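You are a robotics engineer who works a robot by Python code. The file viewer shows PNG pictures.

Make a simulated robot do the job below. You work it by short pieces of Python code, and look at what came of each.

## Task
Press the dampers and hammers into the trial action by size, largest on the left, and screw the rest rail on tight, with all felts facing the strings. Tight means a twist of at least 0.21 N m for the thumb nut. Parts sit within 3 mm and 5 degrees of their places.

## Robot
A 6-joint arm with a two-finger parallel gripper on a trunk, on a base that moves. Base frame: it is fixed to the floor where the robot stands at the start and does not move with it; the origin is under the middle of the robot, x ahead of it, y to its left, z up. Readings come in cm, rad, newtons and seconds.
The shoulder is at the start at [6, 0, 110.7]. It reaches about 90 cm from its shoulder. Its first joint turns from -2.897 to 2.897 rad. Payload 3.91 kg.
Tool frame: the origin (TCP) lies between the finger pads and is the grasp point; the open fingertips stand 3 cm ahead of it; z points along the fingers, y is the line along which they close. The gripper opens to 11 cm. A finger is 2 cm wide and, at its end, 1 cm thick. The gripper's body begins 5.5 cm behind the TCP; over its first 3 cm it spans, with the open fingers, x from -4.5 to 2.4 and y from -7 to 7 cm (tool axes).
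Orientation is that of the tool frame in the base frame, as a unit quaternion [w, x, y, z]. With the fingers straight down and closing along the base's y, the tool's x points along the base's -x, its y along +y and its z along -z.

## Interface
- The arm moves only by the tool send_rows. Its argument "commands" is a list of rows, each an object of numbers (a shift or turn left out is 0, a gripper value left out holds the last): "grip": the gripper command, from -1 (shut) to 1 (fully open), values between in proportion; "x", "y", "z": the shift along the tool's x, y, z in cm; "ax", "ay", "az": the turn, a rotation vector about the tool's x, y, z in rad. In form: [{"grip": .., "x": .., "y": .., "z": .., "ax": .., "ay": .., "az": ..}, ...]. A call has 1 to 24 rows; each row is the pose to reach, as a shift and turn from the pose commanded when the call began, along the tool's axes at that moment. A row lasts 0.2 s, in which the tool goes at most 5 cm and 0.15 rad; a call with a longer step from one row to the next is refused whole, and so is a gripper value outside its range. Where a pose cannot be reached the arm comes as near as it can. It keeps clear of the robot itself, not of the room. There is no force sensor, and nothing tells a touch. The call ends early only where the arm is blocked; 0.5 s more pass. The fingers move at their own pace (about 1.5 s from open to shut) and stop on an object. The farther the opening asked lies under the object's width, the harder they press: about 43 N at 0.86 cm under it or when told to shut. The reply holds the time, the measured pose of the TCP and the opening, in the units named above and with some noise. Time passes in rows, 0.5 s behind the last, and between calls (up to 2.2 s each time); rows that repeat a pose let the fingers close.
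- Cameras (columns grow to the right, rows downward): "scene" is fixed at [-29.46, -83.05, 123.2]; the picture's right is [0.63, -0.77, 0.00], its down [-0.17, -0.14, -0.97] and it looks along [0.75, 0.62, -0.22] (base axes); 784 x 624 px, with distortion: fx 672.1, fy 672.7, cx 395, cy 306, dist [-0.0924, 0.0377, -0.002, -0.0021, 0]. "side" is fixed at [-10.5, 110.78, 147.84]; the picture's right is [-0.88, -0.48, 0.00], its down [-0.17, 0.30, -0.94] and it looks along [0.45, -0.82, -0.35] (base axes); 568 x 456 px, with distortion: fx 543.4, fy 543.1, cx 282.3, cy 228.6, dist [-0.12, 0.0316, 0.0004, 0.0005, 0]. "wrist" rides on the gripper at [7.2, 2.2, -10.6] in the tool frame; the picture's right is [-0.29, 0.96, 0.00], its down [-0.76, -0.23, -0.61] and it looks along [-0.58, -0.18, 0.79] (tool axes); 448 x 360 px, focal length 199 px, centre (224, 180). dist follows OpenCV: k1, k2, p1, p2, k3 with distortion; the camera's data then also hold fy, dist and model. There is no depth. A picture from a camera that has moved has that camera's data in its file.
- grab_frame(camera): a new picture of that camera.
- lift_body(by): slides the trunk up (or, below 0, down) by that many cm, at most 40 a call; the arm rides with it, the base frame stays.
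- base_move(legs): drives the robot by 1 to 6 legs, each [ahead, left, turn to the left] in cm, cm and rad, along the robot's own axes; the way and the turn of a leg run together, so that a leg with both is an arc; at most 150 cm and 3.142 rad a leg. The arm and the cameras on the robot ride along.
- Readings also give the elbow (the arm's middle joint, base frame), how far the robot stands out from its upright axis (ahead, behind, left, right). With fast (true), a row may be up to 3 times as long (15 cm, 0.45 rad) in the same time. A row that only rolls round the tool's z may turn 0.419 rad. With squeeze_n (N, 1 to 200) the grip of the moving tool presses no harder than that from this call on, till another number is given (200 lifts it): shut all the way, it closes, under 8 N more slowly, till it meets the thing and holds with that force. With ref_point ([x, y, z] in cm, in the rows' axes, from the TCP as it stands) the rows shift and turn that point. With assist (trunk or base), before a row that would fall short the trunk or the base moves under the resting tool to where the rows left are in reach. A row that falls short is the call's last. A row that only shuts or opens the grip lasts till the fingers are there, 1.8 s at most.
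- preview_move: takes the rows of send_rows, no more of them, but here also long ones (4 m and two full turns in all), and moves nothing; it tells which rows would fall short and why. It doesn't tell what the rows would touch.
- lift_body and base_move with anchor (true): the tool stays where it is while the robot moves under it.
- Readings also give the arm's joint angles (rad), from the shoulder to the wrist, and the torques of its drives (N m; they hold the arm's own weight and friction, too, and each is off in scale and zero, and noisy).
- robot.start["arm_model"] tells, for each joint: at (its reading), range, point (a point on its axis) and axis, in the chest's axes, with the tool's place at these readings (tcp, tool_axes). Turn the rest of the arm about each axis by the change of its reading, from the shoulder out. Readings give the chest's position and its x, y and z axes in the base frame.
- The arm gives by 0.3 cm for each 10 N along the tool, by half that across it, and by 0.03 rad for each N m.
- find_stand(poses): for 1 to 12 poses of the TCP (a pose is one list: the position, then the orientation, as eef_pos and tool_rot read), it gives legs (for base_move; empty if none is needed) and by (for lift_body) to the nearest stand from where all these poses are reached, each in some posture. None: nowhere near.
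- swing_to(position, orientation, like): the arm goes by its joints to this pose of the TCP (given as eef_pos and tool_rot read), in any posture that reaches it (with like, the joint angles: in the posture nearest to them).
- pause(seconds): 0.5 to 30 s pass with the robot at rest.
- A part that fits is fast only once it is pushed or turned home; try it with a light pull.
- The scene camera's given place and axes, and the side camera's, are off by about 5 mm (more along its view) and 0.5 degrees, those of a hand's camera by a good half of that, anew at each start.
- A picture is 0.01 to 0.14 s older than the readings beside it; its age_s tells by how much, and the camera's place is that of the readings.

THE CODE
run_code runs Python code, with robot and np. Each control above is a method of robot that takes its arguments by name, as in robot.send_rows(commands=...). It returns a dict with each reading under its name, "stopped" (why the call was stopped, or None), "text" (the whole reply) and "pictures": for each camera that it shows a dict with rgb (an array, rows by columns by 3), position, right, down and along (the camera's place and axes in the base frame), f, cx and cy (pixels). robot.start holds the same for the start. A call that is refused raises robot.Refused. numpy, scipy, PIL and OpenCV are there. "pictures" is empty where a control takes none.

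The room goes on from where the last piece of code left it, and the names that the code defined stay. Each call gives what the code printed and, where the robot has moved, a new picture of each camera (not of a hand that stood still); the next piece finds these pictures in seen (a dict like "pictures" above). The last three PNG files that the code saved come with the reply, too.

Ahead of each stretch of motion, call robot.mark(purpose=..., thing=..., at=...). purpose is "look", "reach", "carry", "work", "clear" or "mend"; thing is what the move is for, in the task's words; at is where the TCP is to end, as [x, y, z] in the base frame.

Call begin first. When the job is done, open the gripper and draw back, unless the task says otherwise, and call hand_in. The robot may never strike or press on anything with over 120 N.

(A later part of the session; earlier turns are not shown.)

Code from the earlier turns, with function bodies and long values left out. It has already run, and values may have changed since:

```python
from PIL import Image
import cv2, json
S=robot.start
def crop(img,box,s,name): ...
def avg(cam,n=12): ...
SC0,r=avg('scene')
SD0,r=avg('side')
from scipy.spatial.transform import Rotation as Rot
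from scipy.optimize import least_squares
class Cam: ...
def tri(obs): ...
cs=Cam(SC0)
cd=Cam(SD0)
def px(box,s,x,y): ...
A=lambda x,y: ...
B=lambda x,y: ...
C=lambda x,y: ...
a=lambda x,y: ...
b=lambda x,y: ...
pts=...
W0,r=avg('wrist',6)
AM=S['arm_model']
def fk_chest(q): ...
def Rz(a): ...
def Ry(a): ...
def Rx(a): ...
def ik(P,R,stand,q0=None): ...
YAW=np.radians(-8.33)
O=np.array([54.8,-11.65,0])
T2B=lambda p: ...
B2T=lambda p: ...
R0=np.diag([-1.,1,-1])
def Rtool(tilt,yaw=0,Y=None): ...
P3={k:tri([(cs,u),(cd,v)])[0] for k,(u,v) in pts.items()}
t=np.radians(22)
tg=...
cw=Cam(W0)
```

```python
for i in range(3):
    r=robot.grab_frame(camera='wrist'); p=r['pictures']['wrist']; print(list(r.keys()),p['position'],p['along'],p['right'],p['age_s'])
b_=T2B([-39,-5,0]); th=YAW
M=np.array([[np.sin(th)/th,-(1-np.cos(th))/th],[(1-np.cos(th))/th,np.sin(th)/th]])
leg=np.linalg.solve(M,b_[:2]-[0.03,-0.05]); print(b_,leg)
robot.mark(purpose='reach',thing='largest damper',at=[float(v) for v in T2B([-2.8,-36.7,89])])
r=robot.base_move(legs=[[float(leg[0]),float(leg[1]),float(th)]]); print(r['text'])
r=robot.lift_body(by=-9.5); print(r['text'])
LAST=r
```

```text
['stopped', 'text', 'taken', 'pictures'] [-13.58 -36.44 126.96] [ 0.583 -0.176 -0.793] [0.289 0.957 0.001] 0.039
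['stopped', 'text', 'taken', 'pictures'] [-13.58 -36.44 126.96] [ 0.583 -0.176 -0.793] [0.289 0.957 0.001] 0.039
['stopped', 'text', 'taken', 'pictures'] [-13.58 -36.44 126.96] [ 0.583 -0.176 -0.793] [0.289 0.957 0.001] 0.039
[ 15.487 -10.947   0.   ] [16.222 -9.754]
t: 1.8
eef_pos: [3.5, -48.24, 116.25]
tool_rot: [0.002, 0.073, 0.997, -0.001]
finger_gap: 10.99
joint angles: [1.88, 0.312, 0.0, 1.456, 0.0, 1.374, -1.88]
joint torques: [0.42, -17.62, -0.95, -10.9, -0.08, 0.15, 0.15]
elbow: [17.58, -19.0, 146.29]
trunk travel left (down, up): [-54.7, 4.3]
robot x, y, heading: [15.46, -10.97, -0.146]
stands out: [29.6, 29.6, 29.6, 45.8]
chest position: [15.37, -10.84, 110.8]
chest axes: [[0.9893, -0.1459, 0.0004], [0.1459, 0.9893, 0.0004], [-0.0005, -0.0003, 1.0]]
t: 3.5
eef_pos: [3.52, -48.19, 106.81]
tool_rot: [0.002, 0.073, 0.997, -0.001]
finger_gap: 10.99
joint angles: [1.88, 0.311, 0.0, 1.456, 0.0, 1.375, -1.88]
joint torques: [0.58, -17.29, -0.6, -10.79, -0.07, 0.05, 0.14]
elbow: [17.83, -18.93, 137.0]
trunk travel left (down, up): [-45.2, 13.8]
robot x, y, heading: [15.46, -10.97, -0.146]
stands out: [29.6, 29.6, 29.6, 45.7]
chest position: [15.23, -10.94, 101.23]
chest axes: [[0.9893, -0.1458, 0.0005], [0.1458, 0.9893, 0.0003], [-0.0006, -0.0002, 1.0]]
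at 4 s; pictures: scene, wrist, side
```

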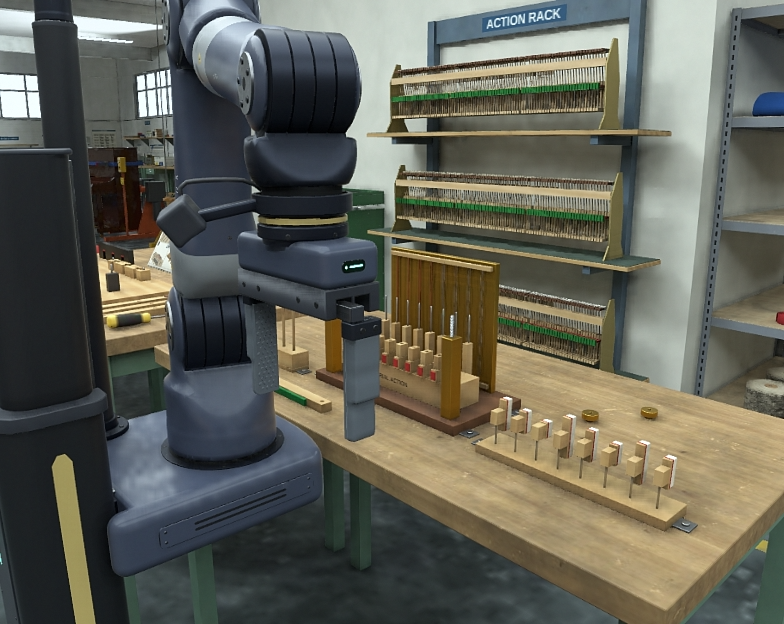

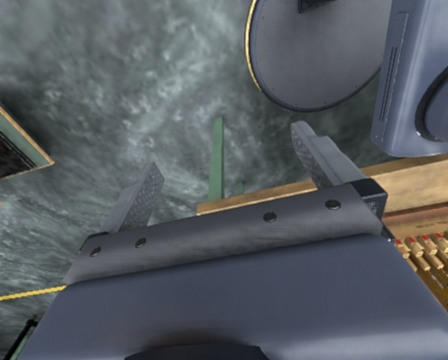

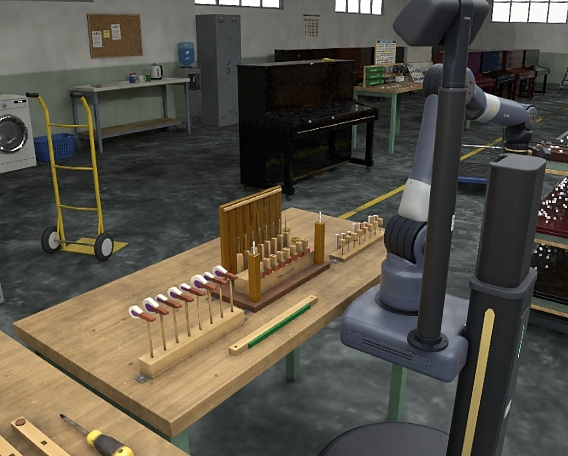

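```python
def q2R(q): return Rot.from_quat([q[1],q[2],q[3],q[0]]).as_matrix()
def R2q(R):
    x,y,z,w=Rot.from_matrix(R).as_quat(); return [w,x,y,z]
for p,r in ((S['pictures']['wrist'],S),(seen['wrist'],LAST)):
    c=Cam(p); R=q2R(r['tool_rot']); print(repr(p['position']),R.T@(c.C-r['eef_pos']),(c.R@R).round(4).tolist())
r=robot.grab_frame(camera='wrist'); p=r['pictures']['wrist']; print(p['position'].tolist(),p['along'].tolist(),r['taken'])
print([repr(LAST[k]) for k in ('eef_pos','tool_rot','joint angles')])
import os; print(os.listdir('.'))
print(robot.preview_move(commands=[{'x':-30,'z':5}])['text'])
```

```text
array([-13.58, -36.44, 126.96]) [  7.17   2.25 -10.75] [[-0.2892, 0.9573, -0.0006], [-0.7591, -0.2297, -0.609], [-0.5832, -0.1757, 0.7931]]
array([ -3.29, -44.82, 117.42]) [  7.184   2.324 -10.644] [[-0.2894, 0.9572, -0.0014], [-0.7619, -0.2313, -0.605], [-0.5794, -0.174, 0.7962]]
[-3.29, -44.82, 117.42] [0.551, -0.2584, -0.7935] 
['[3.52, -48.19, 106.81]', '[0.002, 0.073, 0.997, -0.001]', '[1.88, 0.311, 0.0, 1.456, 0.0, 1.375, -1.88]']
['now.json', '.link', '.new', 'a.png', '.mark', 'c.png', '.shown', 'printed.txt', 'pics', 'b.png']
every row is in reach
at 4 s; pictures: scene, wrist, side
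```

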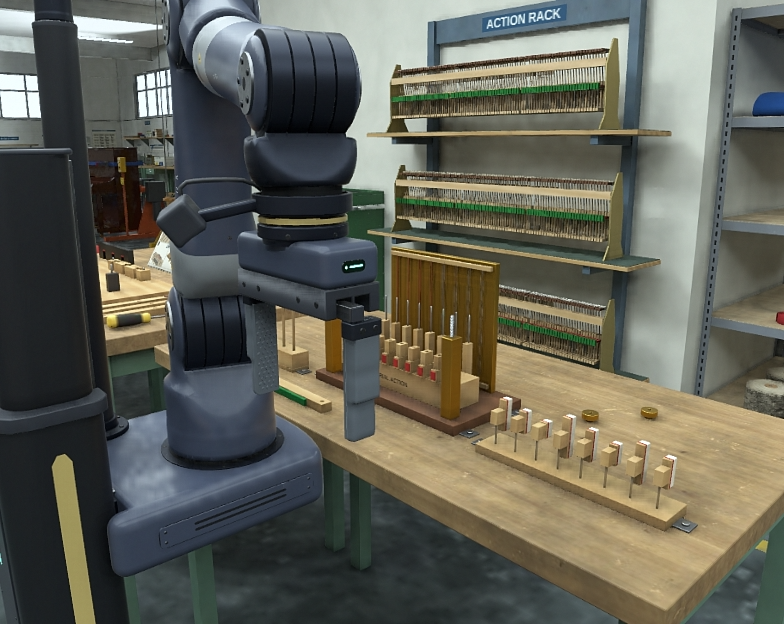

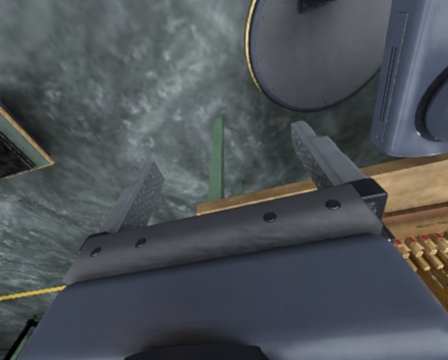

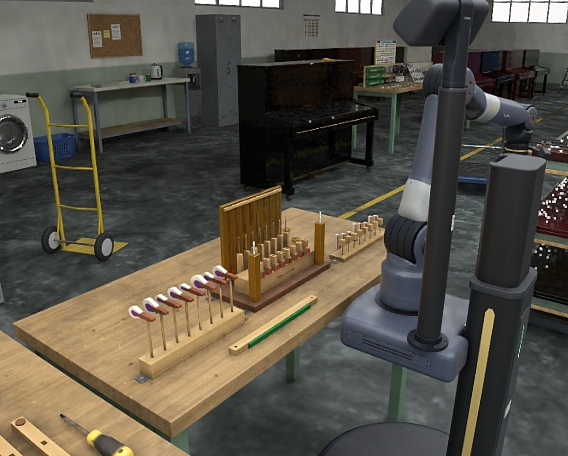

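```python
from scipy.spatial.transform import Slerp
from scipy.interpolate import PchipInterpolator
RT=Rz(YAW)
def RtT(tilt=0,yaw=0): return Rz(yaw)@Ry(-tilt)@R0     # tool orientation in bench frame
def camT(p):
    c=Cam(p); c.C=B2T(c.C); c.R=c.R@RT; return c
def meas(r): return B2T(r['eef_pos']), RT.T@q2R(r['tool_rot'])
def g_of(gap): return float(np.clip(gap/5.5-1,-1,1))
CMD={'P':B2T([3.52,-48.2,106.75]),'R':RT.T@Rz(-0.146)@R0,'gap':11.0}
LOG=[]
def mark(purpose,thing,P): robot.mark(purpose=purpose,thing=thing,at=[round(float(v),2) for v in T2B(P)])
def send(poses,**kw):
    """poses: list of (P,R,gap or None) in the bench frame"""
    global LAST
    rows=[]
    for P,R,gap in poses:
        d=CMD['R'].T@(np.array(P)-CMD['P']); w=Rot.from_matrix(CMD['R'].T@R).as_rotvec()
        row=dict(x=float(d[0]),y=float(d[1]),z=float(d[2]),ax=float(w[0]),ay=float(w[1]),az=float(w[2]))
        if gap is not None: row['grip']=g_of(gap)
        rows.append(row)
    r=robot.send_rows(commands=rows,**kw); LAST=r
    CMD['P']=np.array(poses[-1][0],float); CMD['R']=poses[-1][1]
    for _,_,gap in poses:
        if gap is not None: CMD['gap']=gap
    Pm,Rm=meas(r)
    LOG.append(dict(cmd=(CMD['P'].copy(),CMD['R'].copy()),r={k:v for k,v in r.items() if k!='pictures'},cam=camT(r['pictures']['wrist']) if 'wrist' in r['pictures'] else None))
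    print('t',r['t'],'n',len(rows),'cmd',CMD['P'],'meas-cmd',Pm-CMD['P'],'rot',Rot.from_matrix(Rm@CMD['R'].T).as_rotvec(),'gap',r['finger_gap'],'STOP '+str(r['stopped']) if r['stopped'] else '')
    return r
def plan(way,R1=None,gap=None,v=4.0,w=0.12,blend=2.5,rot=(0,1),gspan=(0,1),amax=1.6,vend=None,start=None):
    """rounded polyline from the commanded pose through way; smooth speed"""
    P0,Ra,g0=(CMD['P'],CMD['R'],CMD['gap']) if start is None else start
    R1=Ra if R1 is None else R1
    W=[np.array(P0,float)]+[np.array(p,float) for p in way]
    pts=[W[0]]
    for i in range(1,len(W)-1):
        a_,b_,c_=W[i-1],W[i],W[i+1]; bl=blend[i-1] if np.ndim(blend) else blend
        la,lc=np.linalg.norm(a_-b_),np.linalg.norm(c_-b_)
        p0=b_+(a_-b_)/la*min(bl,la*(.5 if i>1 else 1)); p2=b_+(c_-b_)/lc*min(bl,lc*(.5 if i<len(W)-2 else 1))
        for t in np.linspace(0,1,12): pts.append((1-t)**2*p0+2*t*(1-t)*b_+t*t*p2)
    pts.append(W[-1]); pts=np.array(pts)
    s=np.r_[0,np.cumsum(np.linalg.norm(np.diff(pts,axis=0),axis=1)+1e-9)]; L=s[-1]
    rv=Rot.from_matrix(R1@Ra.T).as_rotvec(); ang=np.linalg.norm(rv)
    ss=np.linspace(0,L,400); pp=np.stack([np.interp(ss,s,pts[:,k]) for k in range(3)],1)
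    fr=np.clip((ss/L-rot[0])/(rot[1]-rot[0]),0,1); fr=0.5*fr+0.5*fr*fr*(3-2*fr)
    ds=L/399; vm=np.full(400,float(v))
    dang=np.gradient(fr*ang,ds); vm=np.minimum(vm,w/np.maximum(dang,1e-9))
    k=np.linalg.norm(np.gradient(np.gradient(pp,ds,axis=0),ds,axis=0),axis=1); k=np.convolve(k,np.ones(9)/9,'same')
    vm=np.minimum(vm,np.sqrt(amax/np.maximum(k,1e-6)))
    if vend is not None: vm[ss>L-vend[0]]=np.minimum(vm[ss>L-vend[0]],vend[1])
    vm[0]=vm[-1]=min(0.2,vm.min())
    for i in range(1,400): vm[i]=min(vm[i],np.sqrt(vm[i-1]**2+2*amax*ds))
    for i in range(398,-1,-1): vm[i]=min(vm[i],np.sqrt(vm[i+1]**2+2*amax*ds))
    tt=np.r_[0,np.cumsum(ds/(0.5*(vm[1:]+vm[:-1])))]; n=max(1,int(np.ceil(tt[-1])))
    out=[]
    for j in range(1,n+1):
        sj=np.interp(j/n*tt[-1],tt,ss); P=np.array([np.interp(sj,ss,pp[:,k]) for k in range(3)]); f=np.interp(sj,ss,fr)
        g=None
        if gap is not None and sj/L>=gspan[0]-1e-9: g=gap
        out.append((P,Rot.from_rotvec(rv*f).as_matrix()@Ra,g))
    return out
def run(poses,**kw):
    n=int(np.ceil(len(poses)/24)); m=int(np.ceil(len(poses)/n))
    for i in range(0,len(poses),m):
        r=send(poses[i:i+m],**kw)
        if r['stopped']: break
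    return r
VIEWS={}
def snap(name,cams=('wrist',),n=4):
    d={'cmd':(CMD['P'].copy(),CMD['R'].copy()),'meas':meas(LAST),'gap':LAST['finger_gap'],'q':LAST['joint angles']}
    for c in cams:
        p,_=avg(c,n); d[c]=p['rgb']; d[c+'_cam']=camT(p)
    VIEWS[name]=d; return d
snap('v0',('wrist','scene','side'))
TILT=np.radians(22)
print(CMD)
mark('reach','largest damper',[-2.8,-36.7,89])
r=run(plan([[-13,-36.7,100]],RtT(TILT),gap=2.6))
print(r['text'])
d=snap('v1',('wrist','scene','side')); crop(d['wrist'],(0,0,448,260),3,'a.png')
```

```text
{'P': array([-45.444, -43.594, 106.75 ]), 'R': array([[-1.   ,  0.001,  0.   ],
       [ 0.001,  1.   ,  0.   ],
       [ 0.   ,  0.   , -1.   ]]), 'gap': 11.0}
t 6.2 n 11 cmd [-13.  -36.7 100. ] meas-cmd [-0.105  0.025 -0.08 ] rot [ 0.     0.005 -0.003] gap 2.57 
t: 6.2
eef_pos: [36.52, -46.04, 99.92]
tool_rot: [0.188, 0.073, 0.979, -0.014]
finger_gap: 2.57
joint angles: [1.197, 0.243, 0.0, 1.813, 0.426, 0.984, -1.415]
joint torques: [0.98, -14.88, -0.77, -10.03, 0.45, 0.14, 0.12]
elbow: [22.62, -17.65, 137.3]
joints allow a turn about the tool's z of: [4.363, -1.571]
trunk travel left (down, up): [-45.2, 13.8]
robot x, y, heading: [15.46, -10.97, -0.146]
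stands out: [29.6, 29.6, 29.6, 37.4]
chest position: [15.49, -10.82, 101.28]
chest axes: [[0.9893, -0.1458, 0.0], [0.1458, 0.9893, 0.0002], [0.0, -0.0002, 1.0]]
at 6 s; pictures: scene, wrist, side, a.png
```

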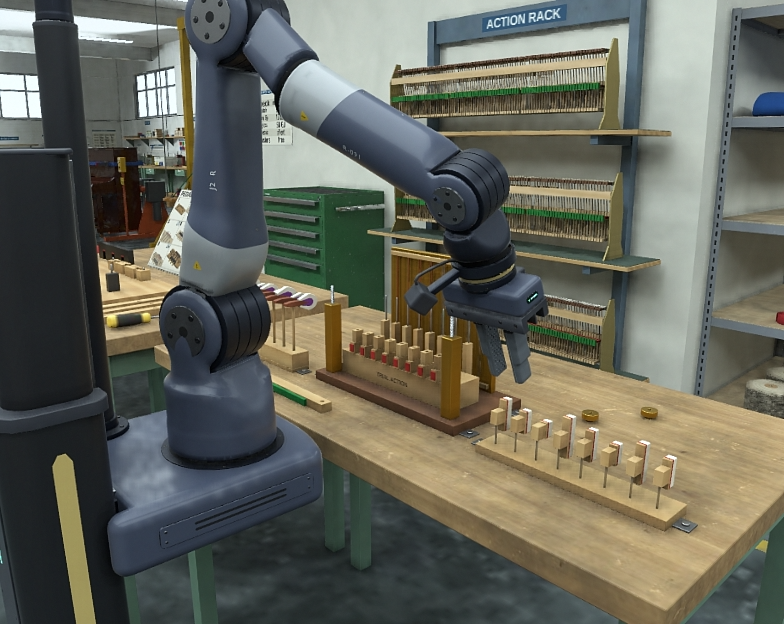

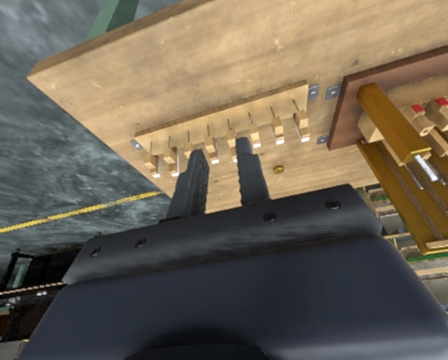

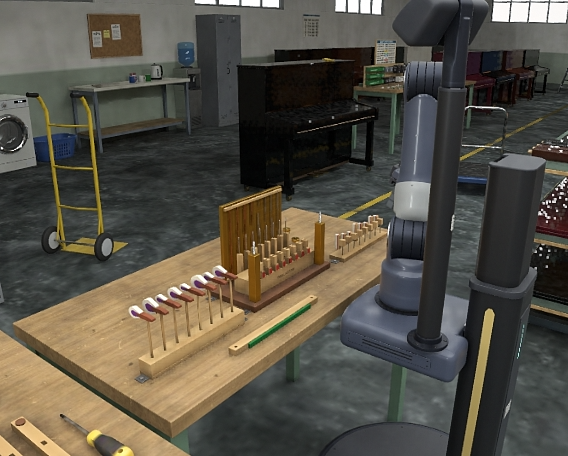

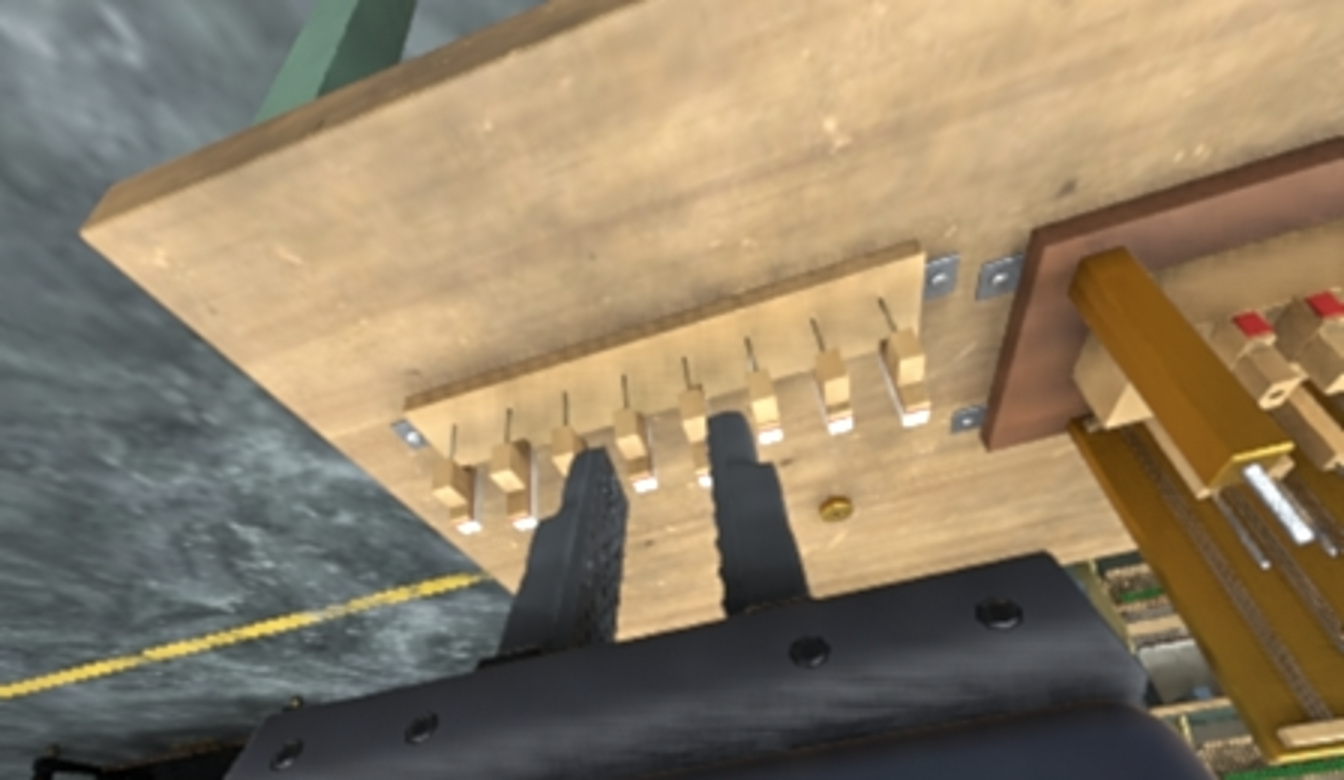

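```python
def zoom(img,box,s,name,cam=None,pts3=None,segs=None,grid=True,flip=False):
    x0,y0,x1,y1=box
    im=cv2.resize(np.ascontiguousarray(img[y0:y1,x0:x1]),None,fx=s,fy=s,interpolation=cv2.INTER_CUBIC)
    f=lambda uv:tuple(int(round(v*16)) for v in ((uv[0]-x0+.5)*s-.5,(uv[1]-y0+.5)*s-.5))
    if pts3 is not None:
        for P in pts3: cv2.circle(im,f(cam.proj(P)),2*16,(0,255,255),-1,cv2.LINE_AA,4)
    if segs is not None:
        for a_,b_ in segs:
            if min((np.array(a_)-cam.C)@cam.R[2],(np.array(b_)-cam.C)@cam.R[2])<1: continue
            uv=cam.proj(np.linspace(a_,b_,6))
            for i in range(5): cv2.line(im,f(uv[i]),f(uv[i+1]),(0,255,255),1,cv2.LINE_AA,4)
    if flip: im=im[::-1,::-1]
    if name: Image.fromarray(im).save(name)
    return im
zoom(SC0['rgb'],(480,388,590,478),12,'a.png')
zoom(SC0['rgb'],(590,428,705,538),10,'b.png')
zoom(VIEWS['v1']['wrist'],(125,70,345,185),6,'c.png');
```

```text
at 6 s; pictures: a.png, b.png, c.png
```

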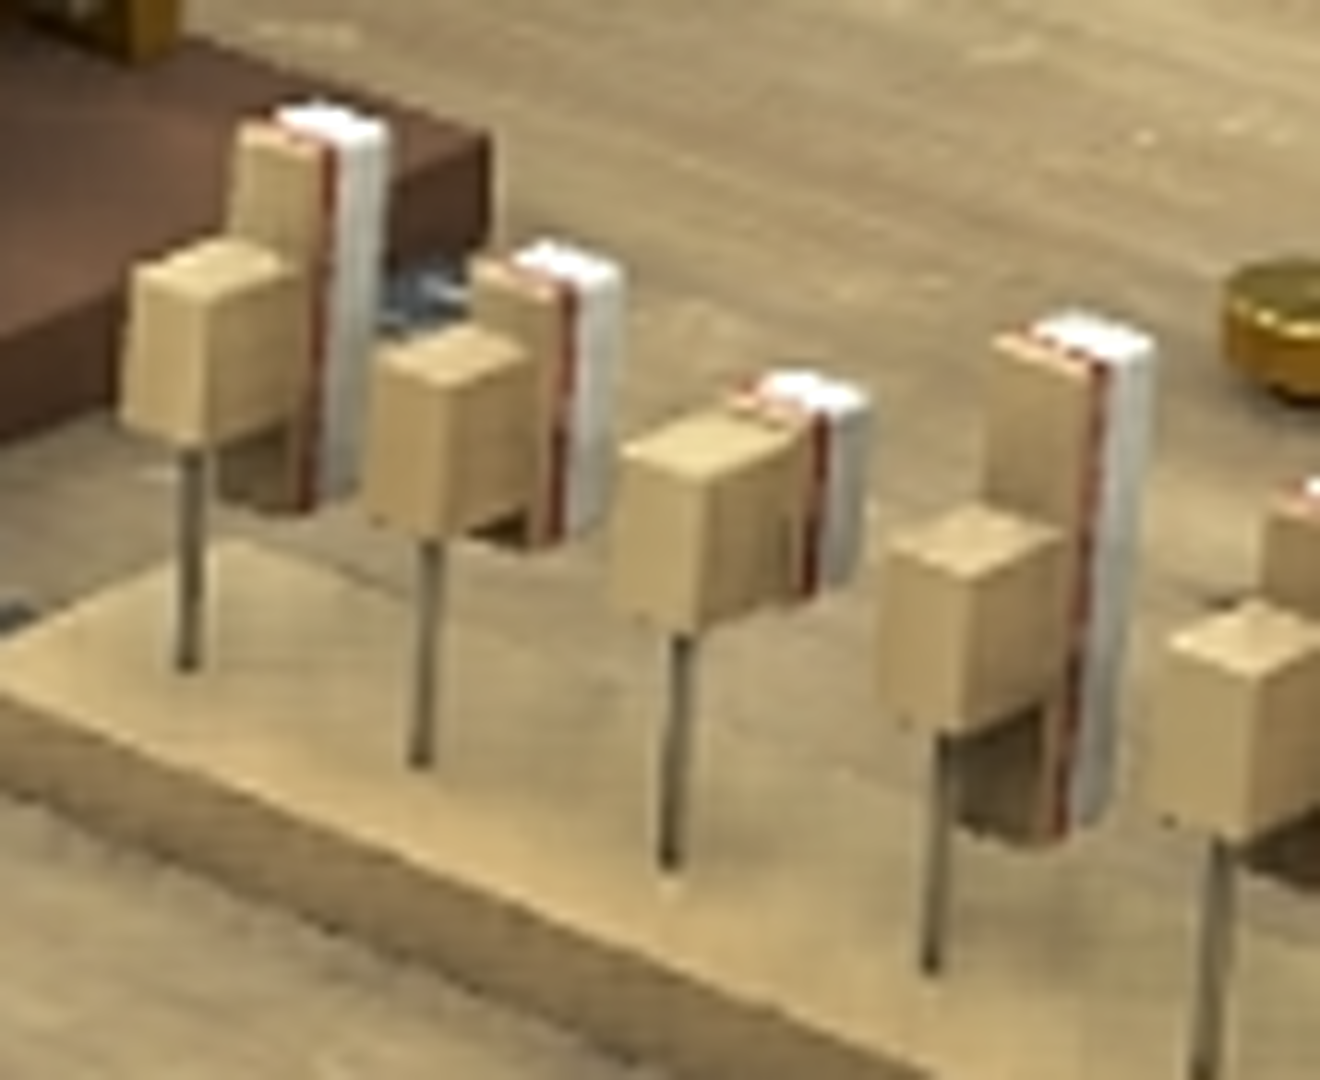

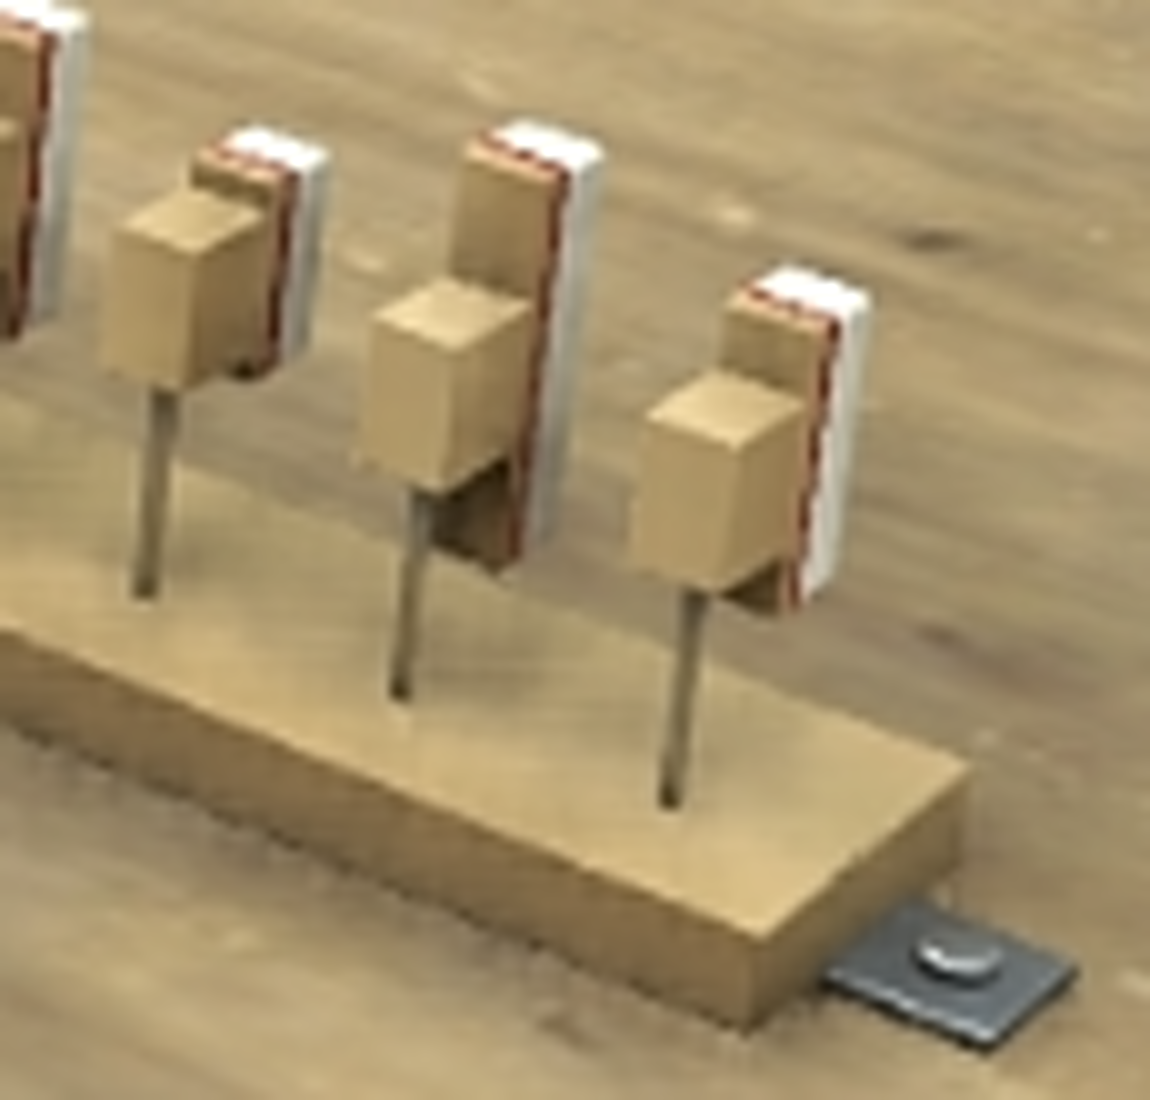

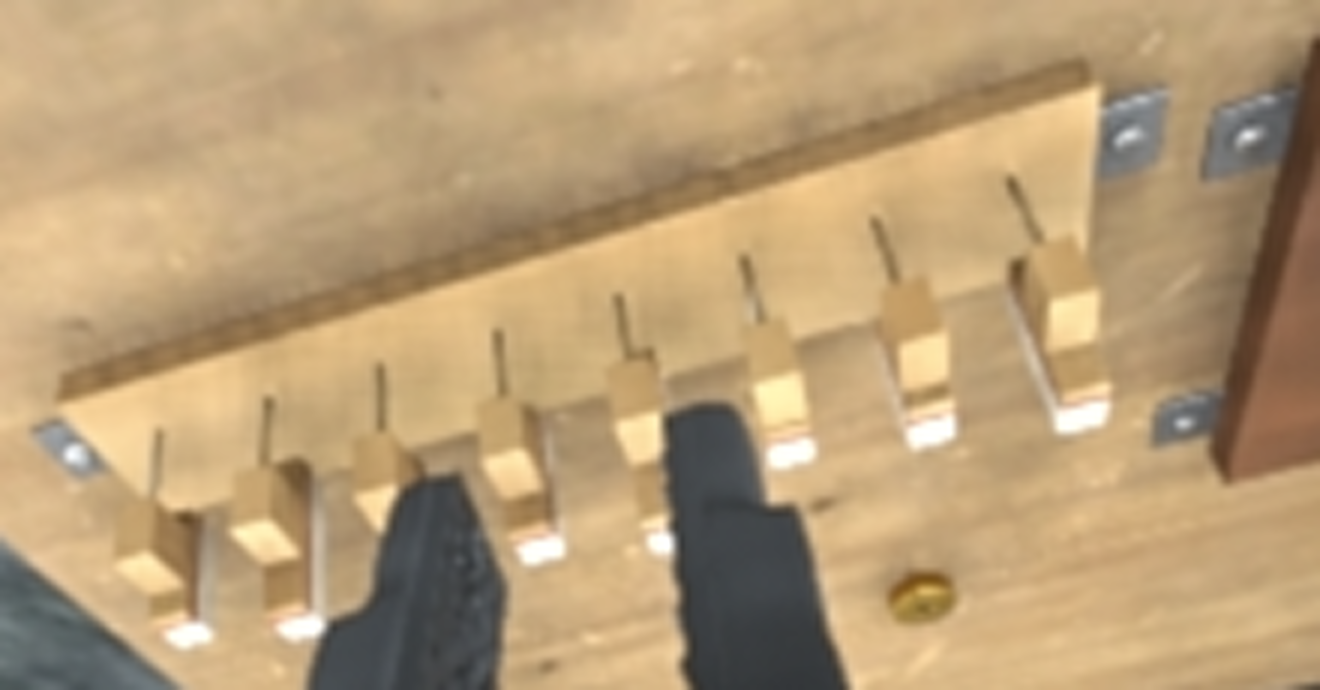

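```python
zoom(VIEWS['v1']['wrist'],(320,40,448,260),5,'a.png')
zoom(SC0['rgb'],(420,300,530,445),8,'b.png')
zoom(SD0['rgb'],(285,200,395,285),11,'c.png');
for nm in ('v0','v1'):
    d=VIEWS[nm]; c=d['wrist_cam']
    for P,R in (d['cmd'],d['meas']): print(nm,R.T@(c.C-P),Rot.from_matrix(c.R@R).as_rotvec())
```

```text
v0 [  7.229   2.353 -10.67 ] [ 0.451  0.606 -1.789]
v0 [  7.184   2.324 -10.644] [ 0.449  0.602 -1.79 ]
v1 [  7.152   2.337 -10.623] [ 0.444  0.606 -1.793]
v1 [  7.081   2.276 -10.629] [ 0.45   0.607 -1.79 ]
at 6 s; pictures: a.png, b.png, c.png
```

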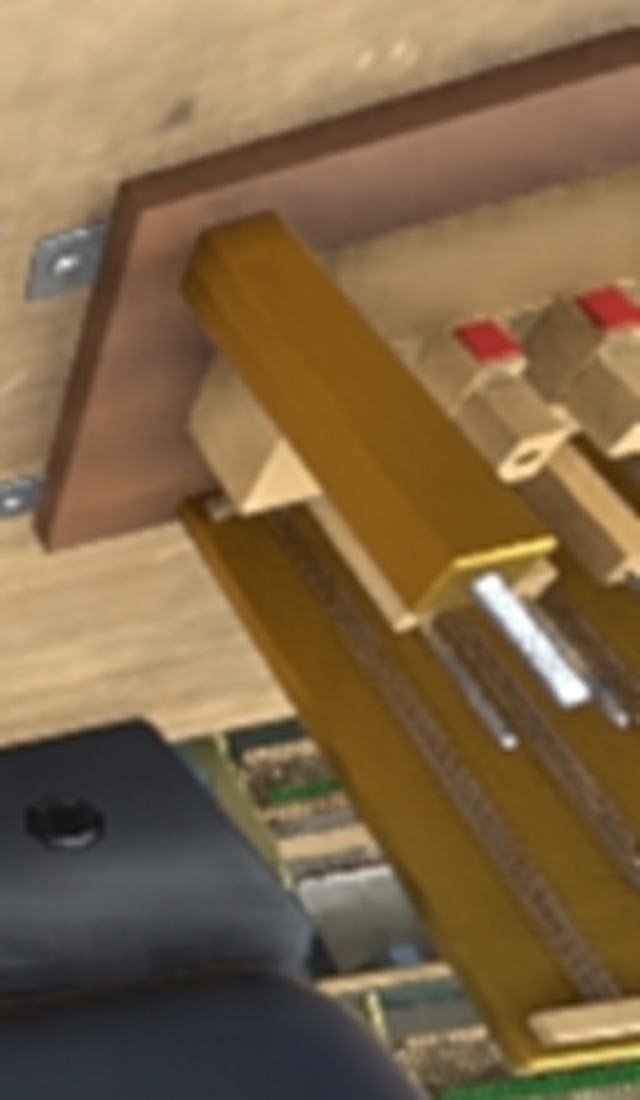

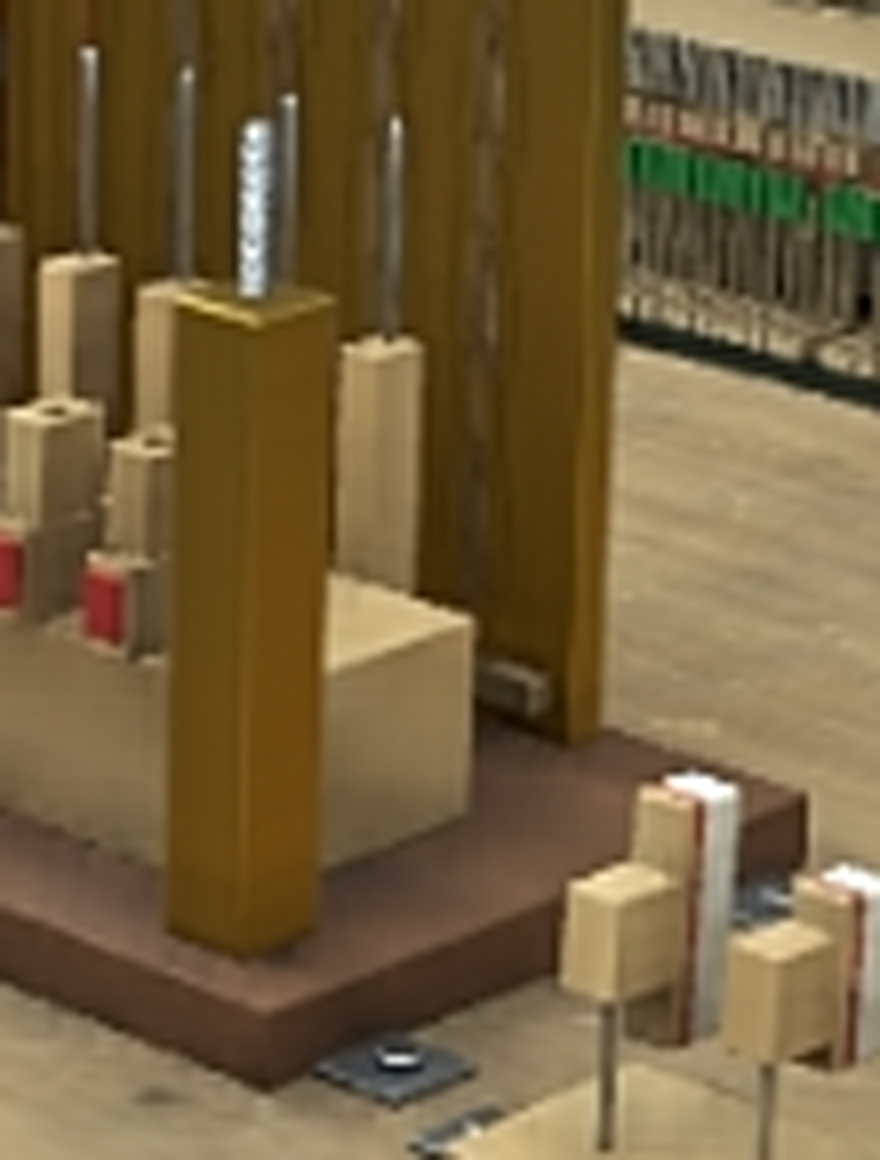

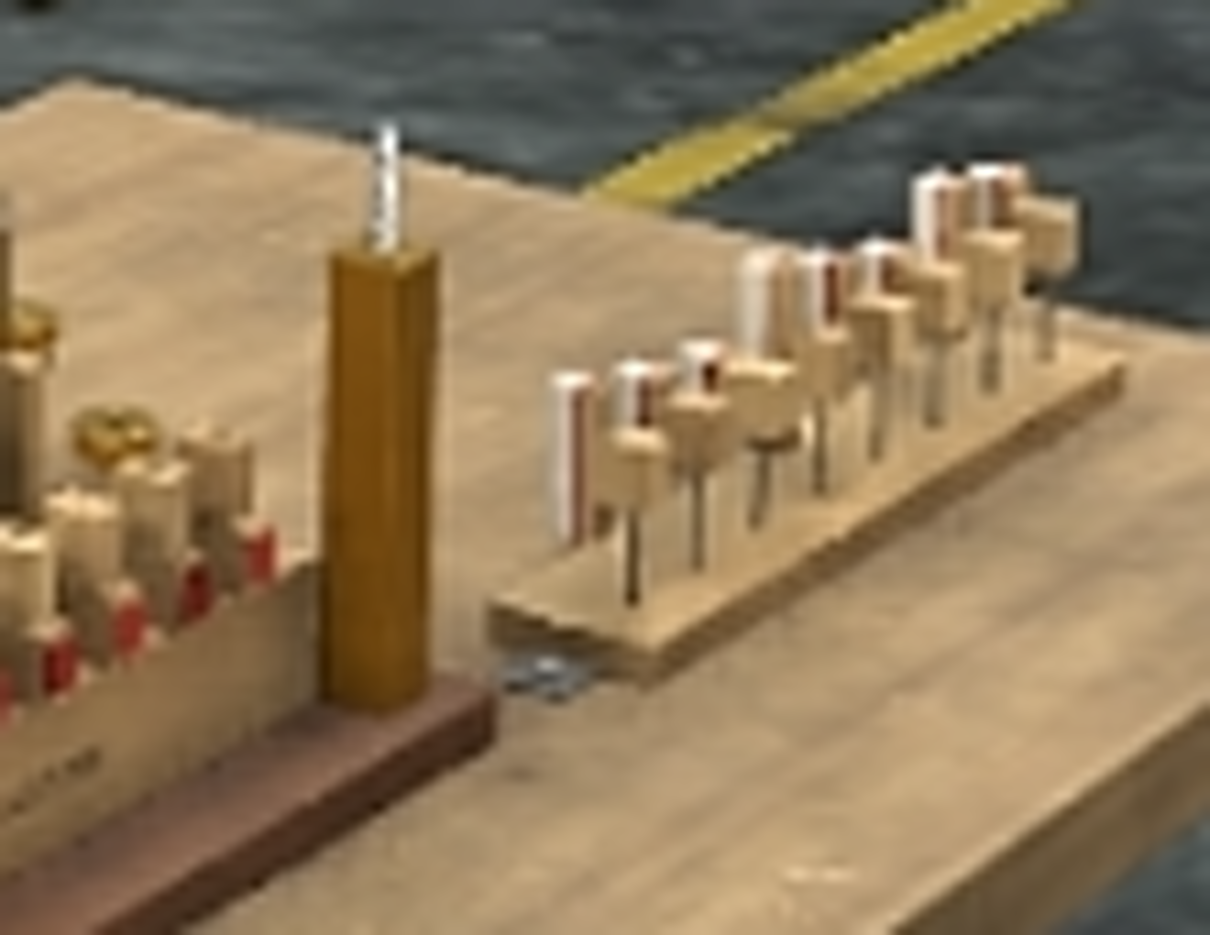

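```python
CS0=camT(SC0); CD0=camT(SD0)
def adj(c,e):
    """camera with a mount error e (own axes): shift e[:3], turn e[3:]"""
    c2=Cam.__new__(Cam); c2.__dict__.update(c.__dict__)
    c2.C=c.C+c.R.T@e[:3]; c2.R=Rot.from_rotvec(e[3:6]).as_matrix()@c.R; return c2
sa=lambda x,y:px((480,388),12,x,y); sb=lambda x,y:px((590,428),10,x,y); s2=lambda x,y:px((420,300),8,x,y)
w1=lambda x,y:px((125,70),6,x,y); w2=lambda x,y:px((320,40),5,x,y); w3=lambda x,y:px((0,0),3,x,y); d2=lambda x,y:px((285,200),11,x,y)
OBS={k:{'scene':u,'side':v} for k,(u,v) in pts.items() if k not in('damp1 base','damp8 base','plate TL','plate TR')}
def ob(k,**kw): OBS.setdefault(k,{}).update(kw)
ob('D1',scene=sa(188,668),side=d2(632,603),v1=w1(1010,177)); ob('D2',scene=sa(421,765),side=d2(698,571),v1=w1(875,218)); ob('D3',scene=sa(669,868),v1=w1(744,256))
ob('D4',scene=sa(932,972),side=d2(820,494),v1=w1(618,294)); ob('D6',scene=sb(146,597),side=d2(934,428),v1=w1(380,364)); ob('D7',scene=sb(400,698),side=d2(990,394),v1=w1(269,397)); ob('D8',scene=sb(671,805),side=d2(1046,361),v1=w1(160,429))
ob('rackFR',scene=sb(762,937),side=d2(1126,362),v1=w1(60,402)); ob('rackFL',scene=B(76,370),side=d2(650,650),v1=w1(1100,83))
ob('screwR',scene=sb(958,950),v1=w1(75,455)); ob('screwA',scene=s2(397,1057),v1=w2(67,263)); ob('nut1',v1=w1(925,603))
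ob('base FR top',scene=s2(272,1012),v1=w2(137,210)); ob('base BR top',scene=s2(808,793),v1=w2(47,551))
ob('studR top',v1=w2(575,697)); ob('studR base',v1=w2(485,580)); ob('wire8 top',v1=w2(510,742)); ob('butt8',scene=s2(156,441),v1=w2(526,458))
ob('tableFR',scene=(668,614),side=(428,238),v1=w3(80,233)); ob('tableFL',scene=(155,347),side=(172,424))
names=list(OBS); base={'scene':CS0,'side':CD0,'v1':VIEWS['v1']['wrist_cam']}
X0=np.array([tri([(base[c],uv) for c,uv in OBS[k].items()])[0] for k in names])
lev=[['D1','D2','D3','D4','D6','D7','D8','rackFR','rackFL'],['base FR top','base BR top','base FL top'],['tableFR','tableFL'],['studL top','studR top'],['wire1 top','wire8 top'],['railholeL','railholeR'],['ham1 base','ham8 base'],['nut1','nut2'],['butt3','butt7','butt8']]
vert=[('studL top','studL base'),('studR top','studR base'),('wire1 top','wire1 base'),('wire8 top','wire8 base')]
def res(x):
    E={'scene':x[0:6],'side':x[6:12],'v1':x[12:18]}; X=dict(zip(names,x[18:].reshape(-1,3))); r=[]
    cams={k:adj(base[k],E[k]) for k in E}
    for k in names:
        for c,uv in OBS[k].items(): r+=list((cams[c].proj(X[k])-uv)/(0.4 if not k.startswith('table') else 1.2))
    for g in lev:
        z=np.array([X[k][2] for k in g]); r+=list((z-z.mean())/0.02)
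    for a_,b_ in vert: r+=list((X[a_]-X[b_])[:2]/0.02)
    r+=list(x[:18]/np.r_[.4,.4,.7,[.007]*3,.4,.4,.7,[.007]*3,.2,.2,.3,[.004]*3])
    return np.array(r)
s=least_squares(res,np.r_[np.zeros(18),X0.ravel()],loss='soft_l1')
print(np.sqrt(np.mean(s.fun**2))); print(s.x[:18].reshape(3,6))
XP=dict(zip(names,s.x[18:].reshape(-1,3))); E0=s.x[:18].reshape(3,6).copy()
for k in names: print(k,XP[k])
```

```text
0.4954507206646408
[[ 0.886 -0.201 -0.102  0.01  -0.    -0.   ]
 [-0.312 -0.009  0.241 -0.003  0.003 -0.001]
 [-0.004 -0.124 -0.29   0.002 -0.001  0.001]]
studL top [ 1.144 14.701 98.012]
studL base [ 1.143 14.703 94.503]
studR top [  1.205 -15.575  98.01 ]
studR base [  1.204 -15.573  94.572]
wire1 top [10.389 10.023 95.613]
wire8 top [ 10.454 -11.017  95.614]
wire1 base [10.387 10.023 90.686]
wire8 base [ 10.454 -11.017  90.765]
base FL top [-1.091 17.459 81.088]
base FR top [ -0.946 -18.508  81.091]
railholeL [-9.545 34.284 81.089]
railholeR [-9.573  4.016 81.084]
ham1 base [-0.69  50.874 83.229]
ham8 base [-0.663 25.552 83.231]
nut1 [ 20.167 -29.552  80.805]
nut2 [ 28.614 -35.709  80.806]
butt7 [ 3.396 -8.03  90.038]
butt3 [ 3.406  4.089 90.041]
ham8 tail [-2.604 25.426 93.101]
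D1 [ -0.482 -26.44   80.812]
D2 [ -0.498 -30.053  80.809]
D3 [ -0.514 -33.7    80.806]
D4 [ -0.503 -37.354  80.808]
D6 [ -0.515 -44.612  80.808]
D7 [ -0.513 -48.228  80.809]
D8 [ -0.525 -51.89   80.811]
rackFR [ -2.462 -54.011  80.796]
rackFL [ -2.551 -24.27   80.801]
screwR [  0.071 -55.378  80.102]
screwA [  1.359 -19.697  79.907]
base BR top [ 16.067 -18.381  81.09 ]
butt8 [  3.493 -10.969  90.039]
tableFR [-15.491 -61.021  79.003]
tableFL [-15.734  59.36   79.002]
at 6 s; pictures: none, as the robot has not moved
```

```python
RD=RtT(TILT); TIP=RD@np.array([0,0,3.0]); print(TIP)
mark('reach','largest damper',np.array([-0.6,-37.35,84.7])-TIP)
r=run(plan([np.array([-2.3,-37.35,89.3])-TIP]))
d=snap('v2',('wrist','scene','side')); zoom(d['wrist'],(60,20,420,230),4,'a.png'); zoom(d['scene'],(480,300,640,480),6,'b.png');
for P,R in (d['cmd'],d['meas']): c=d['wrist_cam']; print(R.T@(c.C-P),Rot.from_matrix(c.R@R).as_rotvec())
```

```text
[ 1.124  0.    -2.782]
t 8.3 n 6 cmd [ -3.424 -37.35   92.082] meas-cmd [0.116 0.168 0.168] rot [-0.     0.005 -0.002] gap 2.57 
[  6.922   2.369 -10.614] [ 0.445  0.606 -1.792]
[  7.142   2.182 -10.471] [ 0.45   0.608 -1.791]
at 8 s; pictures: scene, wrist, side, a.png, b.png
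```

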